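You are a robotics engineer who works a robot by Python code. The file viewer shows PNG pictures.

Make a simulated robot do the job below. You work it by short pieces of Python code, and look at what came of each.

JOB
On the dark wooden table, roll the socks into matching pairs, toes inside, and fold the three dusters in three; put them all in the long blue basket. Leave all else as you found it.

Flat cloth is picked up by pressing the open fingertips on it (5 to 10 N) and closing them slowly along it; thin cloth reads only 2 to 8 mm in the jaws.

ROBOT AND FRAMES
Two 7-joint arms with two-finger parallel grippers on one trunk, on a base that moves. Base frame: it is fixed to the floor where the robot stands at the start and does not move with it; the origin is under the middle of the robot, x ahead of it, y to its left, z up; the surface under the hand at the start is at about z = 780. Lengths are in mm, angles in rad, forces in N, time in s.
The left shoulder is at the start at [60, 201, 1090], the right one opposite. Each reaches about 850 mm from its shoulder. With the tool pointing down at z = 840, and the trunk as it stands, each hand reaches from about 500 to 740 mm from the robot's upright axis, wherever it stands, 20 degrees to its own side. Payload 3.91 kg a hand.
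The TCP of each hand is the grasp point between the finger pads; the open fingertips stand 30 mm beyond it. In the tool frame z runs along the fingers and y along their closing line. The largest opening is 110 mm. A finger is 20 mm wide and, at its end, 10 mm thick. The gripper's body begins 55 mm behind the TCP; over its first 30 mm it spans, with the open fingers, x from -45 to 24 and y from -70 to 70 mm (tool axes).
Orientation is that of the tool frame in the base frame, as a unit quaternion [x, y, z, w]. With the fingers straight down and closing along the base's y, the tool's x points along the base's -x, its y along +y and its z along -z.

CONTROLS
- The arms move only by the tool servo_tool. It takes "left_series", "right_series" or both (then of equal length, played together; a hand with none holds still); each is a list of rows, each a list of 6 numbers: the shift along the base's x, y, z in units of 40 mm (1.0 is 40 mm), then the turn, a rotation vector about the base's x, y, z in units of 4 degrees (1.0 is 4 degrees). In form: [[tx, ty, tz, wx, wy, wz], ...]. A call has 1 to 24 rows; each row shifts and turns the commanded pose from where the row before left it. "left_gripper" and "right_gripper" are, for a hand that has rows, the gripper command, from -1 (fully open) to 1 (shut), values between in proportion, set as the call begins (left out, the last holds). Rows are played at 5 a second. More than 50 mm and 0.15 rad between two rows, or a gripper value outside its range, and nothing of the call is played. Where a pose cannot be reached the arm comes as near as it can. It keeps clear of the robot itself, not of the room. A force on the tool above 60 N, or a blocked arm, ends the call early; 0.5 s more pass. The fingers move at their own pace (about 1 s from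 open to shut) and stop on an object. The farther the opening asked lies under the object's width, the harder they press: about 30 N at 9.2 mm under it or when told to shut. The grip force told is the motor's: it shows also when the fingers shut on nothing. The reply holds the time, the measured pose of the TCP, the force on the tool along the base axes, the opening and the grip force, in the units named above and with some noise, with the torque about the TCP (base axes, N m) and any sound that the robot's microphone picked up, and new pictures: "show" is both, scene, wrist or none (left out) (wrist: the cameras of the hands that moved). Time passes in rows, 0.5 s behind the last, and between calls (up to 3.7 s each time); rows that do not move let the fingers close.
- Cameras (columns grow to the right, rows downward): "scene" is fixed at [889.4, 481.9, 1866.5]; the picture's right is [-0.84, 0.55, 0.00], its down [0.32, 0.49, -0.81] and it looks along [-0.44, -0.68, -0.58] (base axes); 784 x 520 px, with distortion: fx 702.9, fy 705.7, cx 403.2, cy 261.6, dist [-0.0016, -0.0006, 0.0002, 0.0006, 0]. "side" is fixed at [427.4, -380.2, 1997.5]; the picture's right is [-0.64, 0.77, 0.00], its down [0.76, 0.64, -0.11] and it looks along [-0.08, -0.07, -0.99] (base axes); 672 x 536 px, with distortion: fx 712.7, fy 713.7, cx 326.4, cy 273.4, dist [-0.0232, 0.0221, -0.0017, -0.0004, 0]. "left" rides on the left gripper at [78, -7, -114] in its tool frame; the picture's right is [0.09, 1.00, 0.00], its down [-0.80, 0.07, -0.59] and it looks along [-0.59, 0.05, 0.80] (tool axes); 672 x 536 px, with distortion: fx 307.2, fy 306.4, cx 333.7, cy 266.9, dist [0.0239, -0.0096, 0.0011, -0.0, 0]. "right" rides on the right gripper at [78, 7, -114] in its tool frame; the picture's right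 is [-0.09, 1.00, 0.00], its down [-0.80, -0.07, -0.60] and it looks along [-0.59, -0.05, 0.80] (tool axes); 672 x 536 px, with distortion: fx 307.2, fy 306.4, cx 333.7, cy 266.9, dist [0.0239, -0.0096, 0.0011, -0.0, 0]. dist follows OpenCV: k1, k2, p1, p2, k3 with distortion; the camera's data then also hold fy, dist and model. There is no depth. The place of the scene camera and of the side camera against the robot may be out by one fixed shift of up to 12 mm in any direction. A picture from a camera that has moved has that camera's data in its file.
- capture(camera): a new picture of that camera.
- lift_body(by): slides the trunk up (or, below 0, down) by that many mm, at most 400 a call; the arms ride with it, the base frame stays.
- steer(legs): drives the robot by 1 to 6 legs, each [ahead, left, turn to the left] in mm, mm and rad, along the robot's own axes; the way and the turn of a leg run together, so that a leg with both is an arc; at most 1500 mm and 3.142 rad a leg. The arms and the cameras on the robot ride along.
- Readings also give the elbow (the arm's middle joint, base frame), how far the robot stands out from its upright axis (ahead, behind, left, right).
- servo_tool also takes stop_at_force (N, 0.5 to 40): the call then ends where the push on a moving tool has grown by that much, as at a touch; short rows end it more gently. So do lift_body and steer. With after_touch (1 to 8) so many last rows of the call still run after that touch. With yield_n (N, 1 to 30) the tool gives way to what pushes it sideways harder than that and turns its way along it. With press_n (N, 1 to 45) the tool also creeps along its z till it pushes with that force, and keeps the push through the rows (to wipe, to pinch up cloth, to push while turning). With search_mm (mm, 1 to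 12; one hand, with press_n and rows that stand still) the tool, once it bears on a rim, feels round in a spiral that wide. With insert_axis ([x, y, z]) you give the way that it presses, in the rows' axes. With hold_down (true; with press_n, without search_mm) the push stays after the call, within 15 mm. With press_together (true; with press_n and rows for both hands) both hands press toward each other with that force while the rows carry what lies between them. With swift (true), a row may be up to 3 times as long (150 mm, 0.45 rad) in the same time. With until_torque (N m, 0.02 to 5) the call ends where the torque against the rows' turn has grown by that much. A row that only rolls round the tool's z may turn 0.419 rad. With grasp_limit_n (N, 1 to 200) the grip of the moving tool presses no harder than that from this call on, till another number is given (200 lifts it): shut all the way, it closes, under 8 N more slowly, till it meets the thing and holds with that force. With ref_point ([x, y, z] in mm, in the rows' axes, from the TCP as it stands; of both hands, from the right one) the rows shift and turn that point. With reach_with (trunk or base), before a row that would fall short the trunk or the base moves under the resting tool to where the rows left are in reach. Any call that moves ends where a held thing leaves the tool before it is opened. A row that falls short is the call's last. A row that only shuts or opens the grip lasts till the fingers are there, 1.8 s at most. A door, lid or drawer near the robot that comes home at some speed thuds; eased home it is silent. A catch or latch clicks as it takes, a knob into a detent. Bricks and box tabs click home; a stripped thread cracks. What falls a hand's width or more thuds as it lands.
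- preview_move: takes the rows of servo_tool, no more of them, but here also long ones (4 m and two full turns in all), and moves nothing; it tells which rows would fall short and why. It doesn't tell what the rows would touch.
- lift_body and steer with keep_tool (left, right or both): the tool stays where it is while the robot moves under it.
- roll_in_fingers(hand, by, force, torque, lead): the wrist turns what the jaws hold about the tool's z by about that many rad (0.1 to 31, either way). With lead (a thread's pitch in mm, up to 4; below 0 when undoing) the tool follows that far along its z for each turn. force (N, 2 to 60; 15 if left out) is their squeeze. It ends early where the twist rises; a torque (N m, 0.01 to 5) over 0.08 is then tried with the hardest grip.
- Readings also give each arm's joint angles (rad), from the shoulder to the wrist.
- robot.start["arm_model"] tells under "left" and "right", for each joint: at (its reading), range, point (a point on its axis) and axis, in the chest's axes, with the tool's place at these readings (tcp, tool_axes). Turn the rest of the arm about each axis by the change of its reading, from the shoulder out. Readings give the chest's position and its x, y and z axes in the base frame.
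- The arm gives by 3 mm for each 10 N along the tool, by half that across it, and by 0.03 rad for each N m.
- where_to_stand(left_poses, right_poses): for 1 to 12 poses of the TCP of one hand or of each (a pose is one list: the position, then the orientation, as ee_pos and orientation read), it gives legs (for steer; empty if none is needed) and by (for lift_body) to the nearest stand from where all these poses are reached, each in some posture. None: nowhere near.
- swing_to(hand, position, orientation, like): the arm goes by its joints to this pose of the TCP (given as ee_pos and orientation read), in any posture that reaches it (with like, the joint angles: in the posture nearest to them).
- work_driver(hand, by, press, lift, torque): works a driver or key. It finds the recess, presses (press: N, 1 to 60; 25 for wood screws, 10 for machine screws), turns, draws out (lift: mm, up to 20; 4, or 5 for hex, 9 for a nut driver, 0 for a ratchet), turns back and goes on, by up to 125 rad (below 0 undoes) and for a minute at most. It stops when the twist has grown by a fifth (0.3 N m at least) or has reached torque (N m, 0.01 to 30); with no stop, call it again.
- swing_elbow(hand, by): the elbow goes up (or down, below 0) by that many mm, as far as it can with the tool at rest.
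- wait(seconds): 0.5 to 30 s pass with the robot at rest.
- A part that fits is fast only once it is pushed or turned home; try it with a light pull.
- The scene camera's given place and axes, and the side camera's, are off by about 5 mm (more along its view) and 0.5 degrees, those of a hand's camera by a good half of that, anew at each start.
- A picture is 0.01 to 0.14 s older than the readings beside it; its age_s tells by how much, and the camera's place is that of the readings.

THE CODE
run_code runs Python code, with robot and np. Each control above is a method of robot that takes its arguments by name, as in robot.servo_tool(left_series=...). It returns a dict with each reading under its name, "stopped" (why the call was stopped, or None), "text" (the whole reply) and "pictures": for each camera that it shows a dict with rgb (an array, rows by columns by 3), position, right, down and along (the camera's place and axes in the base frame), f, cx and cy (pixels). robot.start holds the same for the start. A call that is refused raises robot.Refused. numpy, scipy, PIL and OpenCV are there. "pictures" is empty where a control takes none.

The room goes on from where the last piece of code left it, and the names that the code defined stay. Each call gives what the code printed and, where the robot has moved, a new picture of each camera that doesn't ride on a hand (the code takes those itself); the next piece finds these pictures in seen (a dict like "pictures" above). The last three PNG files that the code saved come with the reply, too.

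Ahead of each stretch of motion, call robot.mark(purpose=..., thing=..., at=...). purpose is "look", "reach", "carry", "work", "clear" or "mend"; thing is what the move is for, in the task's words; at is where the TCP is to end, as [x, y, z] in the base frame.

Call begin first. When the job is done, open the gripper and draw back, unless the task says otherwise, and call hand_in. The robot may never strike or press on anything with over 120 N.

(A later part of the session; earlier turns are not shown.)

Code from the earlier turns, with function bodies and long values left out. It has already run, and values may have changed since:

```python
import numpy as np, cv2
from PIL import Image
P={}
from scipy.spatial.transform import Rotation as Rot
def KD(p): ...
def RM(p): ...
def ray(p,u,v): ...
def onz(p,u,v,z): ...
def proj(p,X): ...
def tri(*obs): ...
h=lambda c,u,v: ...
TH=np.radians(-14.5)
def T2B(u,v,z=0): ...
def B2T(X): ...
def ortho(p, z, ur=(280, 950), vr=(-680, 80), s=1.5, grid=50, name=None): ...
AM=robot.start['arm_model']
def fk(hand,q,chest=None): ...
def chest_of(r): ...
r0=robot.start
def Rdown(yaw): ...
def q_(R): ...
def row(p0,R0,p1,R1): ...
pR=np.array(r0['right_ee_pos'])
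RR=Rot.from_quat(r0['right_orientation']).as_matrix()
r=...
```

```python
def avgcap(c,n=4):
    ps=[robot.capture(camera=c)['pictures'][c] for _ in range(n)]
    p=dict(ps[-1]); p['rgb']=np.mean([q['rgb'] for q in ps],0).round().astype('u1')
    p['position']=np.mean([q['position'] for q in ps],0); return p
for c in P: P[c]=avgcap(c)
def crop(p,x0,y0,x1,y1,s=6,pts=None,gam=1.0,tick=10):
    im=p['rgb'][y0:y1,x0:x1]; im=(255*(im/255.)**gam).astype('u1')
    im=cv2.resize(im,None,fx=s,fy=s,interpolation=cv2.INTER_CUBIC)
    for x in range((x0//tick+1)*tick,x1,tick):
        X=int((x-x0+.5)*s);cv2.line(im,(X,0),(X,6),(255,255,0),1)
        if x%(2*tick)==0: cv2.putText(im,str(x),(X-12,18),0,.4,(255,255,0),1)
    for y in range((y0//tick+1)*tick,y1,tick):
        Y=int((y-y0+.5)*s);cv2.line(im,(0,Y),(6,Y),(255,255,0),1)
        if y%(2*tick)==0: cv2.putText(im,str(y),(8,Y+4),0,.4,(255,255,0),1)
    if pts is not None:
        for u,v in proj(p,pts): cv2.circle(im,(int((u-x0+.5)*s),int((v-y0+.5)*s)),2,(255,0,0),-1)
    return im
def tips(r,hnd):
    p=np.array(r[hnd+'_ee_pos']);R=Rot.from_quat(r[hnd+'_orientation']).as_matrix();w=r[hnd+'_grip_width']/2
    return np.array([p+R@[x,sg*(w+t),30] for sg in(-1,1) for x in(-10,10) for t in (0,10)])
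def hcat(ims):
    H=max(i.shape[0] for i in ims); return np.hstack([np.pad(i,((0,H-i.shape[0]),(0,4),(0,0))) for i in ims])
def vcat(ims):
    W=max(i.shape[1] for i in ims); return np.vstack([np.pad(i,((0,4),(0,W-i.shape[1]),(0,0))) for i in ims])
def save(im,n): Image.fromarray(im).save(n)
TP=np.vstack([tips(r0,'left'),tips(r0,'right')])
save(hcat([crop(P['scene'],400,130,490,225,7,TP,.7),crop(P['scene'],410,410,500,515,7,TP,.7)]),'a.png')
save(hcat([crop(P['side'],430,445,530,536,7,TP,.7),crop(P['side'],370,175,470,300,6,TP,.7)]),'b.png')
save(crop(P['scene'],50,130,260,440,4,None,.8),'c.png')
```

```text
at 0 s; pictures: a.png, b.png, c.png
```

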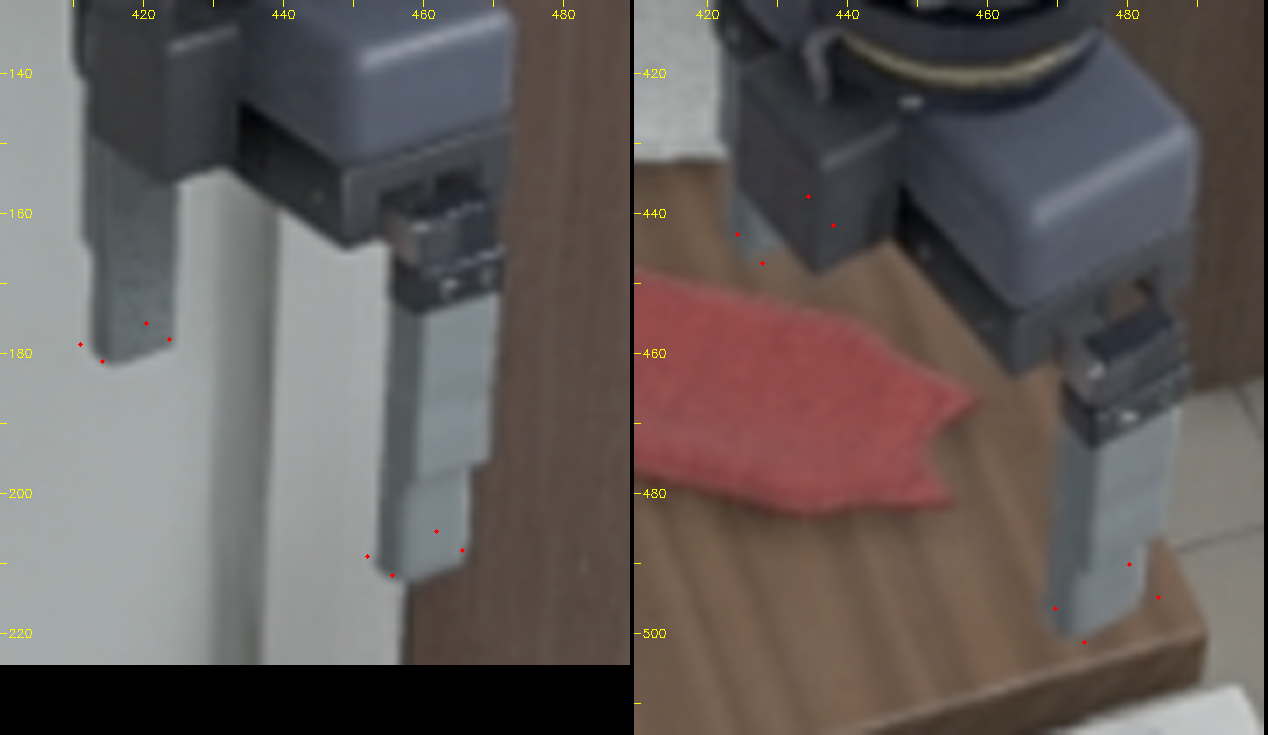

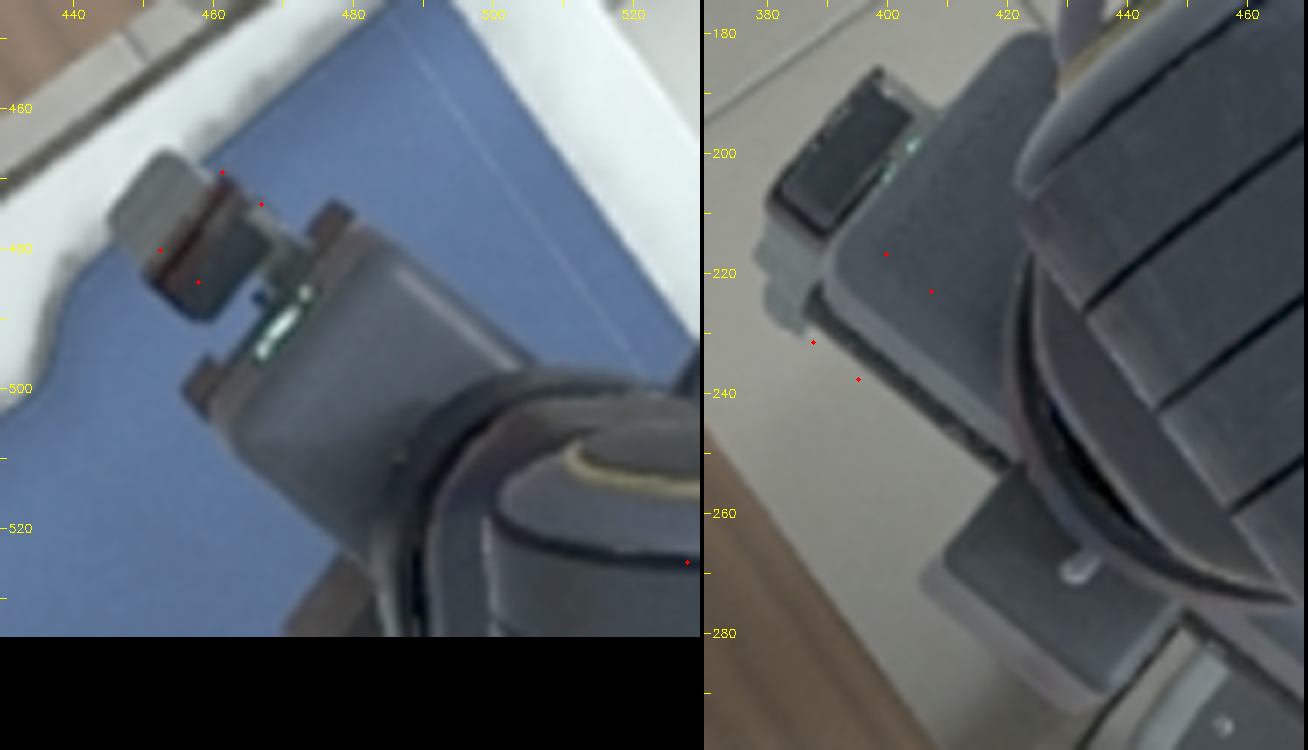

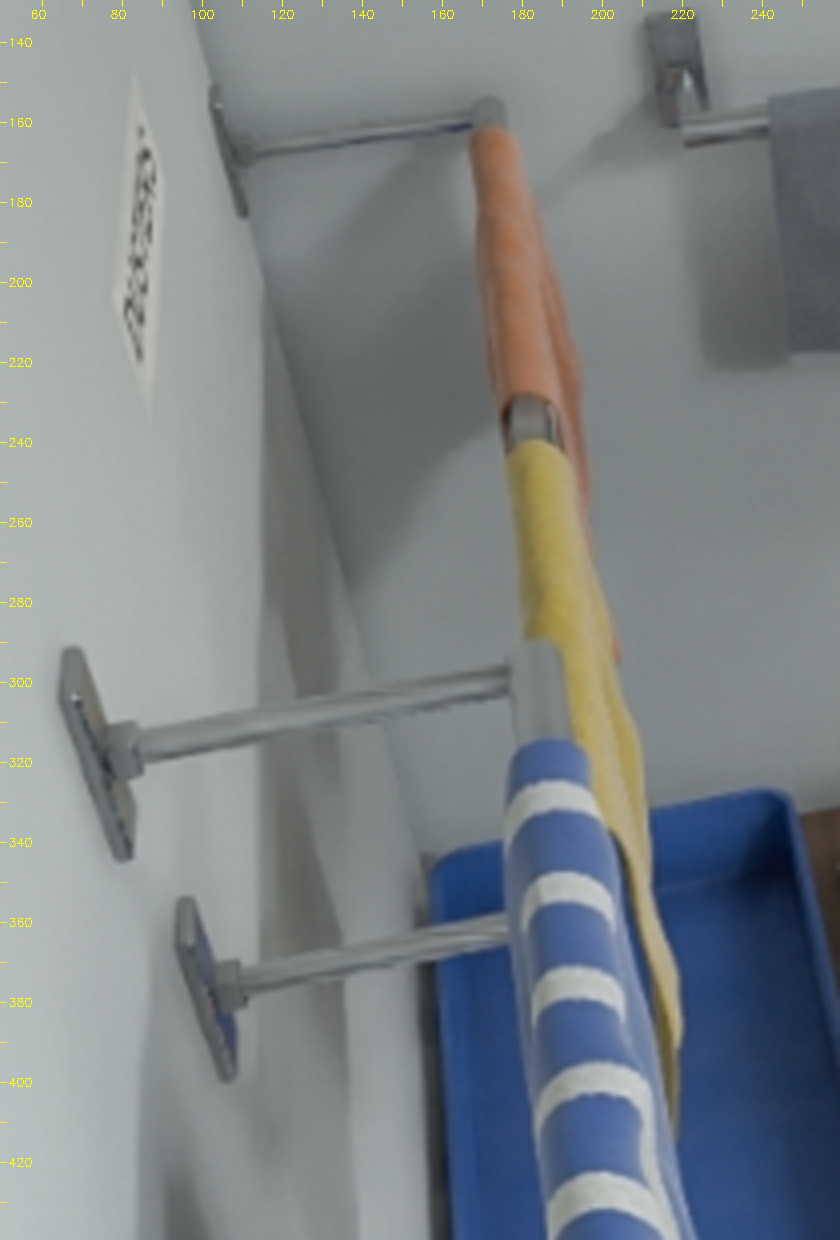

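```python
from scipy.optimize import least_squares
def o2px(p,x,y,z=775,ur=(280,950),vr=(-680,80),s=1.5):
    return proj(p,T2B(ur[1]-(y+.5)/s,vr[1]-(x+.5)/s,z))[0]
O={ # ortho pixel picks: side, scene, right
'r1cl':((249,435),(249,445),(224,437)),'r1cr':((327,401),(330,412),(303,404)),
'g1cl':((463,433),(463,441),(442,436)),'g1cr':((546,404),(548,416),(526,405)),
'r2cl':((641,437),(645,448),(624,437)),'r2cr':((716,400),(721,413),(702,399)),
'g2cl':((855,435),(856,444),None),'g2cr':((936,402),(938,417),None),
'r1tl':((218,838),(211,843),(200,853)),'r1tr':((261,868),(256,872),(244,882)),
'g1tl':((403,833),None,(386,849)),'g1tr':((444,867),None,(429,880)),
'r2tl':((625,839),(618,844),(610,849)),'r2tr':((667,869),(662,878),(654,880)),
'g2tl':((807,836),(800,846),(797,846)),'g2tr':((849,868),(845,879),(841,877)),
'tbl':((138,913),(125,916),(122,935)),'tbr':((1023,913),(1008,921),(1015,923))}
obs=[];X0={}
for k,vs in O.items():
    for c,xy in zip(('side','scene','right'),vs):
        if xy: obs.append((k,c,o2px(P[c],*xy)))
    X0[k]=onz(P['right'] if vs[2] else P['side'],*o2px(P['right'] if vs[2] else P['side'],*(vs[2] or vs[0])),778)
H2=lambda u,v:np.array([(u+.5)/2-.5,(v+.5)/2-.5])
obs+=[('r1tl','left',H2(479,37)),('g1cl','left',H2(133,469)),('g1cr','left',H2(38,470))]
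extra={'sh1':[('side',983,883),('left',687,64),('right',976,246)],'sh2':[('left',1070,231),('right',1165,276)],
 'wt':[('side',995,846),('right',971,204),('scene',991,1017)],
 'gc':[('scene',719,413),('side',498,288),('right',115,347)],'gc2':[('scene',496,436),('side',188,484)],
 'ge':[('scene',759,284),('side',530,152)],'ge2':[('scene',443,326),('side',54,476)]}
for k,l in extra.items():
    X0[k]=tri(*[(P[c],*H2(u,v)) for c,u,v in l])[0]
    obs+=[(k,c,H2(u,v)) for c,u,v in l]
TL=tips(r0,'left');TR=tips(r0,'right')
print(proj(P['scene'],TP).round(1).tolist());print(proj(P['side'],TP).round(1).tolist())
known=[]
def kn(c,pred,act):
    pr=proj(P[c],TP);i=np.argmin(np.linalg.norm(pr-pred,axis=1));known.append((c,TP[i],np.array(act)))
kn('scene',(414,181),(415,182));kn('scene',(423.6,178),(424.3,178.8));kn('scene',(455.5,211.7),(456.7,213));kn('scene',(465.5,208),(466.5,209.7))
kn('scene',(473.7,501.3),(472.3,501.3));kn('scene',(484.4,495),(482.6,495.5))
kn('side',(452.4,480),(444.5,476));kn('side',(461,469),(453,465.3));kn('side',(387.7,231.4),(378.6,225.5))
keys=list(X0);cams=['scene','side','left','right']
def adj(p,x):
    q=dict(p);R=Rot.from_rotvec(x[3:]).as_matrix();q['position']=np.array(p['position'])+x[:3]
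    for k in('right','down','along'): q[k]=R@np.array(p[k])
    return q
def res(x):
    C={c:adj(P[c],x[6*i:6*i+6]) for i,c in enumerate(cams)};X=dict(zip(keys,x[24:].reshape(-1,3)));o=[]
    for k,c,uv in obs:o+=list((proj(C[c],X[k])[0]-uv)/(.7 if c!='left' else 1.5))
    for c,Y,uv in known:o+=list((proj(C[c],Y)[0]-uv)/.8)
    for i,c in enumerate(cams):
        o+=list(x[6*i:6*i+3]/(7 if i<2 else 2))+list(x[6*i+3:6*i+6]/(.007 if i<2 else .004))
    zs=np.array([X[k][2] for k in O if k[0]!='t']);o+=list((zs-zs.mean())/1.5);o+=[(X[k][2]-zs.mean()+4)/1.5 for k in('tbl','tbr')]
    return np.array(o)
x=least_squares(res,np.r_[np.zeros(24),np.array([X0[k] for k in keys]).ravel()],loss='soft_l1',x_scale='jac').x
print(np.sqrt((res(x)**2).mean()))
CAL={c:x[6*i:6*i+6] for i,c in enumerate(cams)}
for c in cams: print(c,CAL[c][:3].round(1),np.degrees(CAL[c][3:]).round(2))
XS=dict(zip(keys,x[24:].reshape(-1,3)))
for k in keys: print(k,B2T(XS[k]).round(1))
```

```text
[[427.8, 447.1], [424.3, 442.9], [438.0, 441.7], [434.5, 437.6], [469.8, 496.4], [473.9, 501.2], [480.3, 490.2], [484.4, 494.9], [414.1, 181.1], [410.9, 178.7], [423.7, 178.0], [420.5, 175.7], [452.0, 209.0], [455.6, 211.7], [461.9, 205.5], [465.6, 208.1]]
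[[457.9, 484.9], [452.4, 480.2], [466.8, 473.7], [461.3, 469.1], [518.9, 536.1], [524.5, 540.8], [527.8, 524.8], [533.3, 529.5], [395.2, 237.7], [387.7, 231.6], [407.5, 223.0], [400.0, 216.9], [478.7, 306.1], [486.3, 312.4], [490.8, 291.1], [498.5, 297.3]]
0.6151010953873688
scene [5.4 2.9 0.3] [0.17 0.61 0.31]
side [ 1.2  8.8 -1.2] [0.21 0.22 0.08]
left [ 3.  -0.8 -3.2] [ 0.03 -0.04 -0.38]
right [ 5.  -0.3 -4.7] [ 0.22 -0.01 -0.48]
r1cl [651.2 -75.6 786.5]
r1cr [ 673.4 -127.4  787.3]
g1cl [ 653.6 -216.9  786.8]
g1cr [ 672.  -271.3  787.1]
r2cl [ 650.4 -334.7  787.3]
r2cr [ 674.3 -384.4  787.4]
g2cl [ 652.2 -475.7  786.2]
g2cr [ 672.7 -528.9  786.6]
r1tl [384.9 -55.4 784.8]
r1tr [366.  -84.3 785.7]
g1tl [ 387.6 -177.6  786. ]
g1tr [ 366.1 -205.2  786.3]
r2tl [ 385.5 -323.8  785.8]
r2tr [ 365.  -352.   786.4]
g2tl [ 386.5 -444.6  785.9]
g2tr [ 365.7 -472.7  786.6]
tbl [334.3  -1.6 780.6]
tbr [ 335.5 -588.   781.9]
sh1 [364.2  29.  791. ]
sh2 [363.7 228.7 776.6]
wt [334.7  15.3 775.6]
gc [ 431.2 -521.4 1114.1]
gc2 [ 658.9 -527.9 1124.5]
ge [ 384.5 -533.2 1247.6]
ge2 [ 693.1 -533.7 1248.4]
at 0 s; pictures: none, as the robot has not moved
```

```python
def cal(c,p): return adj(p,CAL[c]) if c in('scene','side') else p
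C={c:cal(c,P[c]) for c in P}
def onplane(p,u,v,axis,val):
    o,d=ray(p,u,v);o=B2T(o);d=B2T(d);return (o+d*(val-o[axis])/d[axis]).round(1)
def t3(*o): 
    X,e=tri(*[(C[c],*H2(u,v)) for c,u,v in o]);return B2T(X).round(1),e
print('orange near top',t3(('scene',365,456),('side',148,926)))
print('yellow far top',t3(('scene',368,480),('side',192,983)))
print('orange low corner',t3(('scene',409,590),('side',249,890)))
print('basket rim',t3(('scene',490,657),('side',250,556)),t3(('scene',575,1030),('side',598,1055)))
for n,(u,v) in dict(orange_far=(172,161),rail_far=(172,154),yel_far=(183,240),bracket_far=(110,168),br_near=(105,376),br_near2=(177,361)).items():
    print(n,onplane(C['scene'],u,v,2,1258),onplane(C['scene'],u,v,2,1248))
for n,(u,v) in dict(tw_end=(184,292),tw_br=(78,317)).items():
    print(n,onplane(C['scene'],u,v,0,785),onplane(C['scene'],u,v,0,890))
print('yellow low',[onplane(C['scene'],219,413,0,u) for u in(765,775)], [onplane(C['side'],*H2(290,944),0,u) for u in(765,775)])
print('orange low',[onplane(C['side'],*H2(249,890),0,u) for u in(765,775)],[onplane(C['side'],*H2(56,578),0,u) for u in(765,775)])
print('grey top',t3(('scene',725,278),('side',472,170)),t3(('scene',486,309),('side',105,422)))
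print('grey brackets',t3(('scene',733,250),('side',448,60)))
print('door frame floor', onplane(C['side'],*H2(697,362),2,0),onplane(C['side'],*H2(672,395),2,0),onplane(C['side'],*H2(1100,45),2,0))
print('handle',onplane(C['scene'],*H2(1385,358),1,-550),onplane(C['scene'],*H2(1440,325),1,-610))
for z in (150,250,350): print('base',[onplane(C['side'],*H2(u,v),2,z) for u,v in((862,630),(945,770),(1085,860),(1180,845))])
for z in (880,930): print('chest',[onplane(C['side'],*H2(u,v),2,z) for u,v in((1030,560),(1130,720),(1344,850))])
ortho(C['side'],838,ur=(650,950),name='a.png');ortho(C['scene'],838,ur=(650,950),name='b.png')
```

```text
orange near top (array([ 777.7, -308.8, 1258.1]), [0.0, 0.0])
yellow far top (array([ 776.7, -272.6, 1257.8]), [1.3, 1.3])
orange low corner (array([ 764.5, -301.4, 1125.8]), [0.5, 0.5])
basket rim (array([ 698.7, -539.2,  837.8]), [1.4, 1.4]) (array([697.1, -49.4, 827.7]), [2.1, 2.1])
orange_far [ 779.8 -548.2 1258. ] [ 780.4 -568.6 1248. ]
rail_far [ 778.1 -577.3 1258. ] [ 778.7 -598.2 1248. ]
yel_far [ 779.1 -272.8 1258. ] [ 779.6 -288.7 1248. ]
bracket_far [ 888.5 -553.2 1258. ] [ 890.9 -573.6 1248. ]
br_near [ 889.6    1.5 1258. ] [ 892.    -9.8 1248. ]
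br_near2 [8.053e+02 1.000e+00 1.258e+03] [ 806.3  -10.3 1248. ]
tw_end [ 785.   -98.8 1287. ] [  890.  -2173.   -231.1]
tw_br [ 785.   511.5 1731.6] [ 890.    35.2 1377.4]
yellow low [array([ 765.,  109., 1264.]), array([ 775. , -181.7,  964.2])] [array([ 765., -261., 1118.]), array([ 775. , -261.4, 1083.9])]
orange low [array([ 765. , -301.5, 1125.8]), array([ 775. , -303.4, 1091.9])] [array([ 765. , -534.9, 1097.6]), array([ 775. , -545.9, 1062.6])]
grey top (array([ 416.9, -540.1, 1255.6]), [0.4, 0.4]) (array([ 652.2, -538.4, 1257.8]), [1.1, 1.1])
grey brackets (array([ 392.3, -598. , 1256.8]), [0.5, 0.5])
door frame floor [ 163.8 -607.8    0. ] [ 220.9 -589.6    0. ] [-598.8 -649.4    0. ]
handle [-435.5 -550.  1022.7] [-567.1 -610.  1018.6]
base [array([ 222.4, -169.4,  150. ]), array([242.2,  37.5, 150. ]), array([164.6, 233.8, 150. ]), array([ 53.8, 290.3, 150. ])]
base [array([ 237.8, -173.8,  250. ]), array([256.6,  21.9, 250. ]), array([183.2, 207.4, 250. ]), array([ 78.4, 261. , 250. ])]
base [array([ 253.3, -178.3,  350. ]), array([271. ,   6.2, 350. ]), array([201.7, 181.1, 350. ]), array([103. , 231.6, 350. ])]
chest [array([ 194.4, -169.1,  880. ]), array([206.4, -23.3, 880. ]), array([131.8, 153.8, 880. ])]
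chest [array([ 208.4, -172.8,  930. ]), array([219.9, -33.5, 930. ]), array([148.6, 135.7, 930. ])]
at 0 s; pictures: a.png, b.png
```

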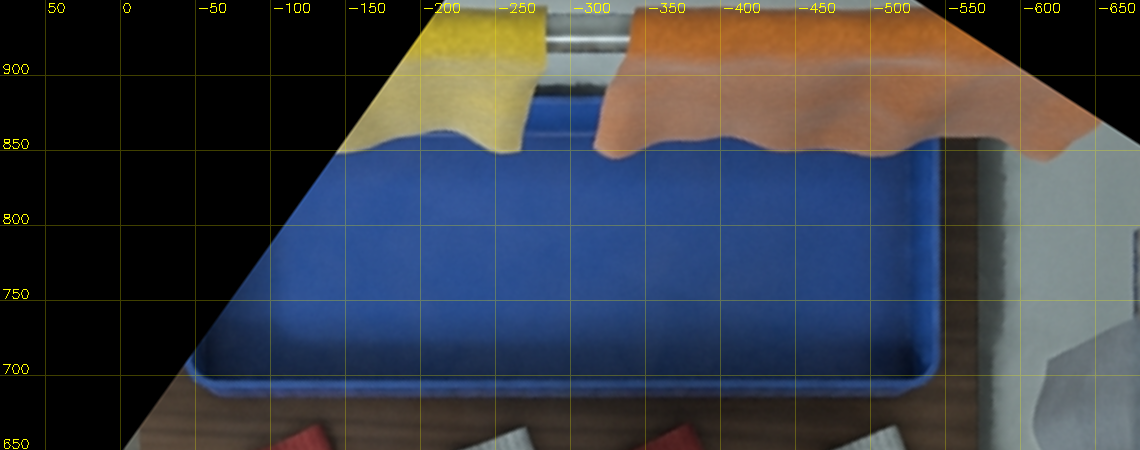

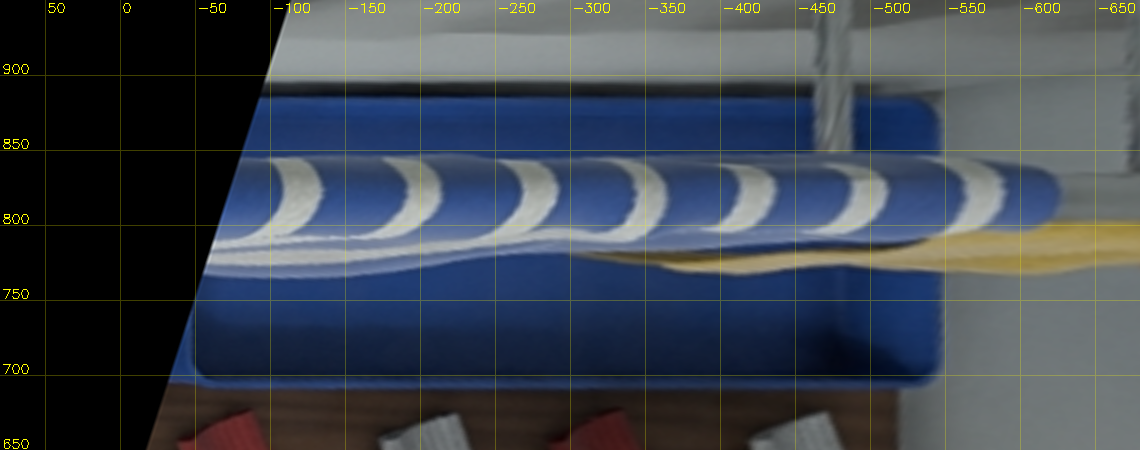

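```python
ZT=781.
Rz=lambda a:Rot.from_euler('z',a,degrees=True).as_matrix()
RTB=Rz(np.degrees(TH))
def tb(p): return RTB@np.array(p,float)
def OR(cdir,lean=0,ldir=None,side=1):
    """tool orientation in TABLE frame. cdir: heading (deg) of closing line; side=+1 camera on the left of that heading;
    lean: fingers point toward heading ldir (default cdir) by that many deg from straight down"""
    R=Rz(cdir-90*side)@np.diag([-1.,1,-1])
    if ldir is None: ldir=cdir
    ax=Rz(ldir)@np.array([0,-1.,0])
    return Rot.from_rotvec(ax*np.radians(lean)).as_matrix()@R
def chest_at(u,v,hd,z=1090.): return np.array([u,v,z]),Rz(hd)   # in table frame
LIM={h_:np.array(AM[h_]['range']) for h_ in AM}
def ik(hand,p,R,chest,q0,qref=None,it=60,k=0.0):
    q=np.array(q0,float);lo,hi=LIM[hand].T
    for i in range(it):
        pos,Rt,pts,axs=fk(hand,q,chest)
        e=np.r_[(p-pos)/300,Rot.from_matrix(R@Rt.T).as_rotvec()]
        J=np.vstack([np.cross(axs,pos-pts).T/300,axs.T])
        Ji=J.T@np.linalg.inv(J@J.T+1e-3*np.eye(6));dq=Ji@e
        if qref is not None and i<it-10: dq+=k*(np.eye(7)-np.linalg.pinv(J)@J)@(qref-q)
        n=np.abs(dq).max(); dq*=min(1,.3/max(n,1e-9)); q=np.clip(q+dq,lo+.02,hi-.02)
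        if n<1e-3: break
    pos,Rt,pts,axs=fk(hand,q,chest)
    return q,np.linalg.norm(p-pos),np.linalg.norm(Rot.from_matrix(R@Rt.T).as_rotvec())
def body(hand,q,chest):
    pos,Rt,pts,axs=fk(hand,q,chest);S=[]
    for a,b,r,n in((pts[1],pts[3],55,'upper'),(pts[3],pts[5],48,'fore'),(pts[5],pos-Rt[:,2]*110,42,'wrist')):
        S+=[(a+(b-a)*t,r,n) for t in np.linspace(0,1,7)]
    S+=[(pts[3],70,'elbow'),(pts[5],55,'wristj'),(pos+Rt@[82,0,-118],24,'cam')]
    S+=[(pos+Rt@[0,y,z],26,'grip') for y in(-44,0,44) for z in(-80,-100)]+[(pos+Rt@[-25,0,-80],24,'grip')]
    return S
def segd(p,a,b):
    a=np.array(a,float);b=np.array(b,float);t=np.clip((p-a)@(b-a)/((b-a)@(b-a)),0,1);return np.linalg.norm(p-a-t*(b-a))
def boxd(p,lo,hi): return np.linalg.norm(np.maximum(0,np.maximum(np.array(lo)-p,p-np.array(hi))))
HANG={'grey':([415,-550,1112],[660,-515,1260]),'orange':([760,-550,1112],[795,-300,1260]),'yellow':([760,-275,1112],[795,-30,1260])}
def clear(hand,q,chest,skip=()):
    best=(1e9,'','')
    for p,r,n in body(hand,q,chest):
        D={'rwall':p[1]+(598 if not 130<p[0]<240 else 585),'bwall':892-p[0],'table':boxd(p,[334,-590,700],[890,700,ZT]),
           'grail':segd(p,[384,-535,1248],[694,-535,1248])-10,'gbr':min(segd(p,[394,-535,1248],[394,-600,1248]),segd(p,[684,-535,1248],[684,-600,1248]))-10,
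           'brail':segd(p,[778,-585,1248],[778,5,1248])-10,'towel':boxd(p,[760,20,1050],[890,600,1400]),'basket':boxd(p,[691,-546,ZT],[886,-44,838])}
        for k_,b in HANG.items(): D[k_]=boxd(p,*b)
        for k_,d in D.items():
            if k_ not in skip and d-r<best[0]: best=(round(d-r),n,k_)
    return best
QL0=np.array(r0['left_joint angles']);QR0=np.array(r0['right_joint angles'])
QH={'left':np.array([-.3,.6,0,1.6,-.3,1.1,0]),'right':np.array([.3,.6,0,1.6,.3,1.1,0])}
def test(hand,p,R,ch,q0=None,skip=()):
    q,e,a=ik(hand,np.array(p,float),R,ch,QH[hand] if q0 is None else q0,QH[hand]*np.r_[np.ones(6),0],k=.2)
    return f"{hand[0]} {np.round(p)} e{e:.0f}/{a:.2f} q{q.round(2)} elb{fk(hand,q,ch)[2][3].round()} {clear(hand,q,ch,skip)}"
print(B2T(fk('right',QR0,chest_of(r0))[2][3]))
for st in((-10,-190,0),(0,-150,-10),(20,-130,-15)):
    ch=chest_at(*st);print(st)
    for dv in(0,-130,-265,-393):
        print(test('left',[402,-88+dv,811],OR(-32),ch));print(test('right',[640,-110+dv,811],OR(21),ch))
```

```text
[  60.28281288 -264.48309451 1414.08156252]
(-10, -190, 0)
l [402 -88 811] e0/0.00 q[-0.08  0.96  0.14  1.91 -0.99  0.56 -1.05] elb[ 324.   59. 1280.] (84, 'grip', 'table')
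r [ 640 -110  811] e69/0.18 q[-0.37  1.87 -0.33  0.05 -0.    1.53  1.65] elb[ 350. -247. 1036.] (20, 'grip', 'basket')
l [ 402 -218  811] e0/0.00 q[-0.34  1.13  0.2   1.7  -0.87  0.67 -0.9 ] elb[ 337.  -35. 1260.] (84, 'grip', 'table')
r [ 640 -240  811] e0/0.00 q[-0.33  1.48 -0.45  0.66  0.12  1.11  1.41] elb[ 367. -297. 1156.] (28, 'grip', 'basket')
l [ 402 -353  811] e0/0.00 q[-0.57  1.35  0.25  1.32 -0.72  0.85 -0.89] elb[ 326. -131. 1221.] (84, 'grip', 'table')
r [ 640 -375  811] e0/0.00 q[-0.16  1.35 -0.48  0.82  0.14  1.02  1.17] elb[ 374. -367. 1179.] (28, 'grip', 'basket')
l [ 402 -481  811] e0/0.00 q[-0.81  1.65  0.22  0.69 -0.51  1.13 -1.01] elb[ 280. -227. 1149.] (48, 'wristj', 'grey')
r [ 640 -503  811] e0/0.00 q[ 0.07  1.31 -0.45  0.74  0.11  1.07  0.98] elb[ 374. -441. 1167.] (0, 'fore', 'grey')
(0, -150, -10)
l [402 -88 811] e0/0.00 q[-0.08  0.9   0.06  2.03 -1.03  0.47 -0.85] elb[ 362.   46. 1295.] (84, 'grip', 'table')
r [ 640 -110  811] e148/0.40 q[-0.45  1.99 -0.32  0.05 -0.    1.66  1.59] elb[ 327. -236. 1007.] (-26, 'grip', 'table')
l [ 402 -218  811] e0/0.00 q[-0.31  1.08  0.15  1.78 -0.87  0.62 -0.75] elb[ 367.  -41. 1271.] (84, 'grip', 'table')
r [ 640 -240  811] e0/0.00 q[-0.39  1.6  -0.39  0.46  0.07  1.21  1.38] elb[ 352. -290. 1126.] (28, 'grip', 'basket')
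l [ 402 -353  811] e0/0.00 q[-0.52  1.31  0.22  1.36 -0.71  0.82 -0.78] elb[ 351. -130. 1228.] (84, 'grip', 'table')
r [ 640 -375  811] e0/0.00 q[-0.21  1.48 -0.41  0.59  0.07  1.14  1.15] elb[ 356. -361. 1145.] (28, 'grip', 'basket')
l [ 402 -481  811] e0/0.00 q[-0.73  1.62  0.19  0.71 -0.5   1.12 -0.92] elb[ 303. -218. 1152.] (48, 'wristj', 'grey')
r [ 640 -503  811] e0/0.00 q[ 0.03  1.49 -0.38  0.38  0.03  1.26  0.97] elb[ 352. -433. 1112.] (19, 'fore', 'grey')
(20, -130, -15)
l [402 -88 811] e0/0.00 q[-0.13  0.87 -0.02  2.13 -1.1   0.38 -0.68] elb[ 388.   26. 1306.] (84, 'grip', 'table')
r [ 640 -110  811] e69/0.18 q[-0.54  1.92 -0.31  0.05  0.01  1.54  1.56] elb[ 338. -222. 1037.] (23, 'grip', 'basket')
l [ 402 -218  811] e0/0.00 q[-0.33  1.05  0.12  1.86 -0.89  0.56 -0.64] elb[ 389.  -52. 1280.] (84, 'grip', 'table')
r [ 640 -240  811] e0/0.00 q[-0.46  1.59 -0.39  0.53  0.08  1.18  1.34] elb[ 354. -280. 1135.] (28, 'grip', 'basket')
l [ 402 -353  811] e0/0.00 q[-0.51  1.28  0.2   1.42 -0.71  0.79 -0.69] elb[ 373. -133. 1236.] (84, 'grip', 'table')
r [ 640 -375  811] e0/0.00 q[-0.26  1.49 -0.4   0.6   0.07  1.14  1.12] elb[ 358. -352. 1147.] (28, 'grip', 'basket')
l [ 402 -481  811] e0/0.00 q[-0.7   1.59  0.19  0.77 -0.51  1.09 -0.84] elb[ 326. -215. 1160.] (48, 'wristj', 'grey')
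r [ 640 -503  811] e0/0.00 q[-0.02  1.53 -0.37  0.33  0.02  1.28  0.94] elb[ 351. -425. 1105.] (25, 'fore', 'grey')
at 0 s; pictures: none, as the robot has not moved
```

```python
from scipy.spatial.transform import Slerp
from scipy.ndimage import gaussian_filter1d, distance_transform_edt, map_coordinates
last=dict(robot.start); LOG=[]
def upd(r):
    global last
    last={**last,**{k:v for k,v in r.items()}}; LOG.append({k:v for k,v in r.items() if k!='pictures'}); return r
def pose(hd): return B2T(last[hd+'_ee_pos']), RTB.T@Rot.from_quat(last[hd+'_orientation']).as_matrix()
def chestT():
    c,Cc=chest_of(last);return B2T(c),RTB.T@Cc
def st(hands=('left','right')):
    for hd in hands:
        p,R=pose(hd);print(hd[0],'p',p.round(1),'z',R[:,2].round(2),'y',R[:,1].round(2),'w',last[hd+'_grip_width'],'gf',last[hd+'_finger_force'],'F',B2T(last[hd+'_contact_force']).round(1),'q',last[hd+'_joint angles'],'elb',B2T(last[hd+'_elbow']).round(),clear(hd,last[hd+'_joint angles'],chestT()))
    print('t',last['time_s'],'stopped',last['stopped'],'chest',chestT()[0].round(),[l for l in last['text'].split('\n') if any(w in l for w in('sound','short','heard','thud','click'))])
def plan(W,step=40,astep=7.,smooth=.8,start=None,hold=0):
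    hs=list(W);n=len(W[hs[0]]);S={}
    for hd in hs:
        s=[start[hd] if start else pose(hd)]
        for p,R in W[hd]: s.append((s[-1][0] if p is None else np.array(p,float),s[-1][1] if R is None else R))
        S[hd]=s
    steps=np.broadcast_to(step,n)
    T=np.r_[0,np.cumsum([max(max(np.linalg.norm(S[hd][i+1][0]-S[hd][i][0])/steps[i],np.degrees(Rot.from_matrix(S[hd][i+1][1]@S[hd][i][1].T).magnitude())/astep,1e-3) for hd in hs) for i in range(n)])]
    pad=2*smooth;N=max(1,int(np.ceil(T[-1]+pad)));M=10
    tt=np.linspace(-pad/2,T[-1]+pad/2,N*M+1);out={}
    for hd in hs:
        ps=np.array([s[0] for s in S[hd]]);tc=np.clip(tt,0,T[-1])
        X=np.stack([np.interp(tc,T,ps[:,k]) for k in range(3)],1)
        Q=Slerp(T,Rot.from_matrix([s[1] for s in S[hd]]))(tc).as_quat()
        for i in range(1,len(Q)):
            if Q[i]@Q[i-1]<0:Q[i]*=-1
        if smooth>0:
            X=gaussian_filter1d(X,smooth*M*.6,axis=0,mode='nearest');Q=gaussian_filter1d(Q,smooth*M*.6,axis=0,mode='nearest')
        L=[(X[i],Rot.from_quat(Q[i]).as_matrix()) for i in range(0,N*M+1,M)];L[0]=S[hd][0];L[-1]=S[hd][-1]
        out[hd]=L+[L[-1]]*hold
    return out
def rows_of(L): return [[float(x) for x in row(tb(a[0]),RTB@a[1],tb(b[0]),RTB@b[1])] for a,b in zip(L[:-1],L[1:])]
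def sim(PL,ch=None,q0=None,skip=(),verbose=True):
    ch=ch or chestT();o={}
    for hd,L in PL.items():
        q=np.array(q0[hd] if q0 else last[hd+'_joint angles']);worst=(1e9,);em=0;mg=9
        for i,(p,R) in enumerate(L):
            q,e,a=ik(hd,p,R,ch,q);em=max(em,e+a*100);c=clear(hd,q,ch,skip);mg=min(mg,np.minimum(q-LIM[hd][:,0],LIM[hd][:,1]-q).min())
            if c[0]<worst[0]:worst=c+(i,)
        o[hd]=q
        if verbose:print('sim',hd,len(L)-1,'rows err',round(em),'limit margin',round(mg,2),'clear',worst,'q',q.round(2),'elb',fk(hd,q,ch)[2][3].round())
    return o
def prev(PL):
    n=len(next(iter(PL.values())))-1;k=int(np.ceil(n/24))
    a={hd+'_series':rows_of(L[:-1:k]+[L[-1]]) for hd,L in PL.items()};t=robot.preview_move(**a)['text'];print('preview:',t);return 'every row is in reach' in t
G=lambda w:float(np.clip(1-2*w/110,-1,1))
def run(PL,grip=None,**kw):
    RW={hd:rows_of(L) for hd,L in PL.items()};n=len(next(iter(RW.values())));k=int(np.ceil(n/24));m=int(np.ceil(n/k))
    for i in range(0,n,m):
        a={hd+'_series':r[i:i+m] for hd,r in RW.items()}
        if grip and i==0:a.update({hd+'_gripper':G(w) for hd,w in grip.items()})
        r=upd(robot.servo_tool(**a,**kw))
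        if r['stopped']:print('STOPPED',r['stopped']);break
    return r
def go(W,grip=None,step=40,astep=7.,smooth=.8,hold=0,**kw): return run(plan(W,step,astep,smooth,hold=hold),grip,**kw)
def still(hands,n=2,grip=None,**kw):
    a={hd+'_series':[[0]*6]*n for hd in hands}
    if grip:a.update({hd+'_gripper':G(w) for hd,w in grip.items()})
    return upd(robot.servo_tool(**a,**kw))
def mark(purpose,thing,p): robot.mark(purpose=purpose,thing=thing,at=[round(float(x),1) for x in tb(p)])
def cap(c,n=2): return cal(c,avgcap(c,n))
def hv(a): return np.array([np.cos(np.radians(a)),np.sin(np.radians(a)),0])
Z=np.array([0,0,1.])
# sock outlines
im=ortho(C['side'],786,ur=(330,700),vr=(-610,0),s=2,grid=0).astype(float)
red=(im[...,0]>1.75*im[...,1])&(im[...,0]>60); gry=(im[...,2]>110)&(abs(im[...,0]-im[...,1])<25)
gry[:,1180:]=0
def comps(m):
    m=cv2.morphologyEx(m.astype('u1'),cv2.MORPH_OPEN,np.ones((3,3)));n,l,s,c=cv2.connectedComponentsWithStats(m)
    return [l==i for i in sorted([i for i in range(1,n) if 40000<s[i,4]<110000],key=lambda i:c[i,0])]
SK=dict(zip(('r1','r2'),comps(red)));SK.update(zip(('g1','g2'),comps(gry)))
def uv(m):
    y,x=np.nonzero(m);return np.stack([700-(y+.5)/2,0-(x+.5)/2],1)
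for k,m in SK.items():
    X=uv(m);c=X.mean(0);w,V=np.linalg.eigh(np.cov(X.T));a=np.degrees(np.arctan(V[1,1]/V[0,1]))
    rowsu=[(u,X[abs(X[:,0]-u)<1,1].mean().round(1),np.ptp(X[abs(X[:,0]-u)<1,1]).round()) for u in(410,440,470,500,530,560,590,620,645)]
    print(k,len(X)/4,c.round(1),round(a,1),[(u,float(a_),float(b)) for u,a_,b in rowsu])
save(crop(P['side'],270,360,470,500,6),'a.png')
save(crop(P['left'],0,0,260,270,4),'b.png')
```

```text
r1 19572.5 [ 520.2 -127.5] -5.7 [(410, -97.1, 67.0), (440, -112.9, 76.0), (470, -132.4, 76.0), (500, -149.6, 72.0), (530, -153.7, 73.0), (560, -146.1, 70.0), (590, -133.6, 69.0), (620, -121.5, 66.0), (645, -110.3, 62.0)]
r2 19623.75 [ 519.7 -390. ] -4.0 [(410, -363.0, 67.0), (440, -377.9, 74.0), (470, -396.1, 74.0), (500, -411.9, 72.0), (530, -415.8, 75.0), (560, -407.9, 70.0), (590, -394.4, 70.0), (620, -380.6, 67.0), (645, -368.7, 60.0)]
g1 19390.0 [ 516.4 -258.6] -9.9 [(410, -220.9, 70.0), (440, -239.6, 80.0), (470, -262.1, 78.0), (500, -281.4, 75.0), (530, -284.5, 72.0), (560, -277.9, 66.0), (590, -268.6, 66.0), (620, -258.6, 63.0), (645, -249.1, 58.0)]
g2 19093.5 [ 514.9 -522.1] -8.6 [(410, -488.3, 70.0), (440, -505.8, 78.0), (470, -526.4, 76.0), (500, -544.7, 74.0), (530, -548.0, 72.0), (560, -540.8, 67.0), (590, -529.8, 66.0), (620, -518.4, 64.0), (645, -510.6, 58.0)]
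at 0 s; pictures: a.png, b.png
```

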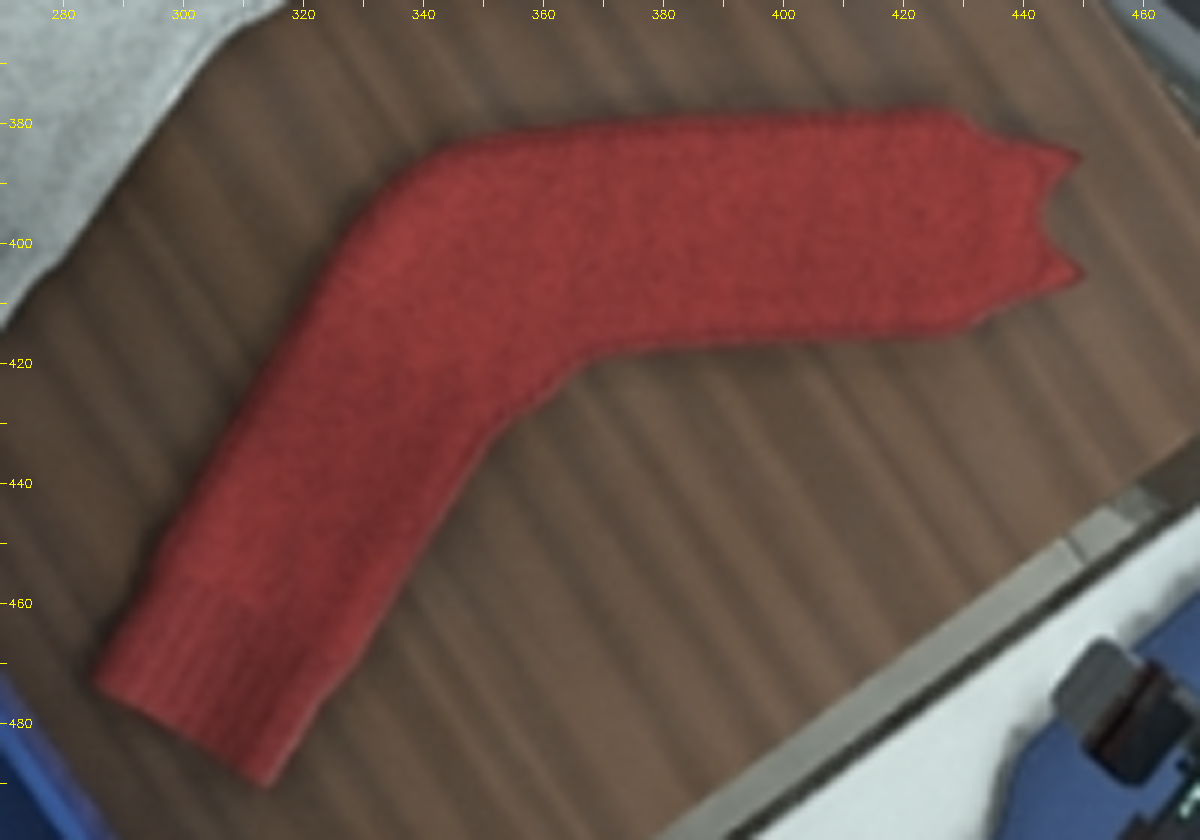

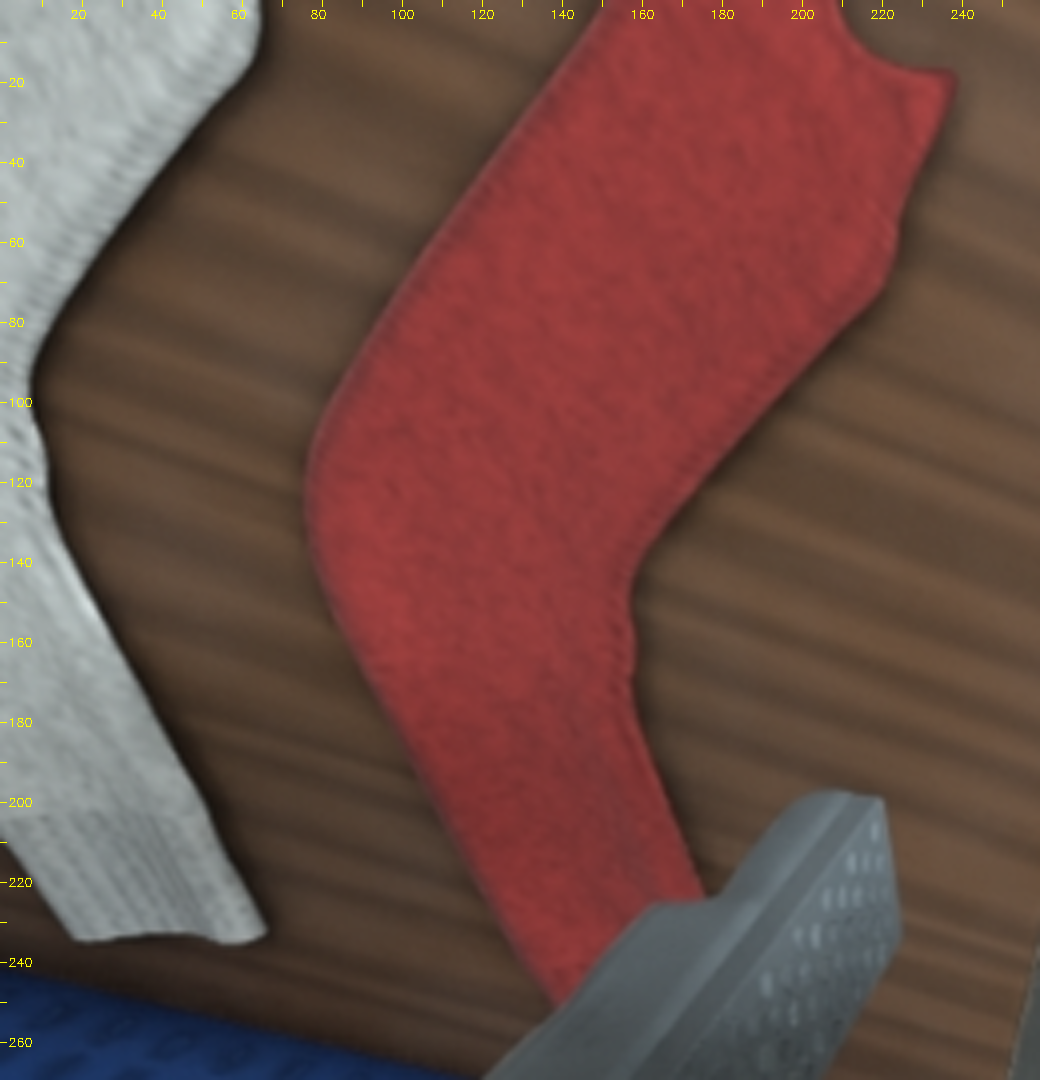

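```python
def selfclear(ql,qr,ch):
    A=body('left',ql,ch);B=body('right',qr,ch)
    return min((round(np.linalg.norm(a-b)-ra-rb),na,nb) for a,ra,na in A for b,rb,nb in B)
PIN={'r2':((415,-366,-31),(629,-376,24)),'r1':((415,-99.5,-32),(629,-117.5,22.5)),'g2':((414,-490,-34),(630,-515,20)),'g1':((414,-223,-35),(630,-255,18.5))}
def sockposes(k,z):
    (a,b,c),(d,e,f)=PIN[k];return (np.array([a,b,z]),OR(c)),(np.array([d,e,z]),OR(f))
for sh in(np.array([40,-170,-120.]),):
    ch=chestT();ch2=(ch[0]+sh,ch[1])
    W={'left':[],'right':[]}
    for k,z in(('r2',900),('r2',812),('r2',890),('r1',890),('r1',815),('g2',900),('g2',812),('g1',890),('g1',815)):
        l,r=sockposes(k,z);W['left'].append((l[0]-sh,l[1]));W['right'].append((r[0]-sh,r[1]))
    PL={hd:[pose(hd)]+W[hd] for hd in W};prev(PL)
    q=None;s0={hd:(pose(hd)[0]+sh,pose(hd)[1]) for hd in W}
    for i in range(len(W['left'])):
        w={hd:[(W[hd][i][0]+sh,W[hd][i][1])] for hd in W}
        q=sim(plan(w,start=s0),ch2,q);print('   self',selfclear(q['left'],q['right'],ch2));s0={hd:w[hd][0] for hd in W}
```

```text
preview: left hand would fall short: row 6 (row 6: the arm would meet the other arm; short by 25.0 mm and 0.0 rad; another posture of the arm reaches the last pose; with reach_with the robot looks for a place from which the rows are in reach)
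sim left 21 rows err 0 limit margin 0.63 clear (94, 'wristj', 'grey', 21) q [-0.85  1.21  0.54  1.04 -0.66  1.38 -0.95] elb [ 295.  -85. 1165.]
sim right 21 rows err 0 limit margin 0.13 clear (-2, 'elbow', 'grail', 20) q [ 0.45  0.58  0.39  1.39 -0.6   1.23  1.5 ] elb [ 352. -475. 1209.]
   self (4, 'wristj', 'fore')
sim left 4 rows err 0 limit margin 0.63 clear (85, 'grip', 'table', 4) q [-0.83  1.32  0.49  1.13 -0.71  1.19 -0.9 ] elb [ 312.  -95. 1132.]
sim right 4 rows err 0 limit margin 0.78 clear (-21, 'elbow', 'grey', 4) q [ 0.48  0.7   0.34  1.47 -0.67  1.03  1.55] elb [ 382. -479. 1178.]
   self (33, 'wristj', 'fore')
sim left 4 rows err 0 limit margin 0.65 clear (85, 'grip', 'table', 0) q [-0.85  1.22  0.54  1.06 -0.66  1.36 -0.94] elb [ 297.  -85. 1162.]
sim right 4 rows err 0 limit margin 0.8 clear (-21, 'elbow', 'grey', 0) q [ 0.45  0.59  0.39  1.4  -0.6   1.21  1.5 ] elb [ 355. -476. 1206.]
   self (8, 'wristj', 'fore')
sim left 9 rows err 0 limit margin 0.65 clear (95, 'wristj', 'grey', 0) q [-0.27  0.71  0.55  1.77 -0.68  1.12 -1.21] elb [ 245.  124. 1231.]
sim right 9 rows err 0 limit margin 0.68 clear (-2, 'elbow', 'grail', 0) q [-0.06  0.91  0.39  1.14 -0.66  1.33  1.99] elb [ 420. -337. 1171.]
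   self (70, 'wristj', 'fore')
sim left 4 rows err 0 limit margin 0.82 clear (88, 'grip', 'table', 4) q [-0.28  0.84  0.46  1.83 -0.8   0.94 -1.13] elb [ 280.  112. 1205.]
sim right 4 rows err 0 limit margin 0.68 clear (35, 'grip', 'basket', 4) q [-0.03  1.01  0.36  1.2  -0.71  1.17  2.02] elb [ 439. -332. 1143.]
   self (77, 'wristj', 'fore')
sim left 12 rows err 102 limit margin 0.02 clear (-18, 'wristj', 'grey', 11) q [-1.27  1.77  0.55  0.05 -0.68  1.86 -1.27] elb [ 223. -245. 1017.]
sim right 12 rows err 0 limit margin 0.74 clear (-48, 'wristj', 'grey', 12) q [ 0.71  0.56  0.38  1.25 -0.55  1.26  1.23] elb [ 333. -517. 1199.]
   self (-8, 'fore', 'upper')
sim left 4 rows err 102 limit margin 0.02 clear (9, 'wristj', 'grey', 2) q [-1.15  1.74  0.55  0.22 -0.68  1.55 -1.13] elb [ 256. -221. 1022.]
sim right 4 rows err 0 limit margin 0.74 clear (-48, 'wristj', 'grey', 0) q [ 0.74  0.68  0.34  1.33 -0.61  1.07  1.27] elb [ 357. -528. 1168.]
   self (8, 'wristj', 'fore')
sim left 9 rows err 0 limit margin 0.18 clear (43, 'wristj', 'grey', 0) q [-0.54  0.93  0.56  1.54 -0.69  1.2  -1.06] elb [ 287.   38. 1209.]
sim right 9 rows err 0 limit margin 0.77 clear (-48, 'fore', 'grey', 0) q [ 0.2   0.7   0.38  1.36 -0.63  1.23  1.85] elb [ 387. -422. 1198.]
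   self (55, 'wristj', 'fore')
sim left 4 rows err 0 limit margin 0.81 clear (88, 'grip', 'table', 4) q [-0.54  1.04  0.49  1.6  -0.78  1.03 -1.01] elb [ 311.   24. 1181.]
sim right 4 rows err 0 limit margin 0.77 clear (26, 'elbow', 'grey', 2) q [ 0.23  0.81  0.34  1.42 -0.69  1.06  1.89] elb [ 412. -419. 1171.]
   self (70, 'wristj', 'fore')
at 0 s; pictures: scene, side
```

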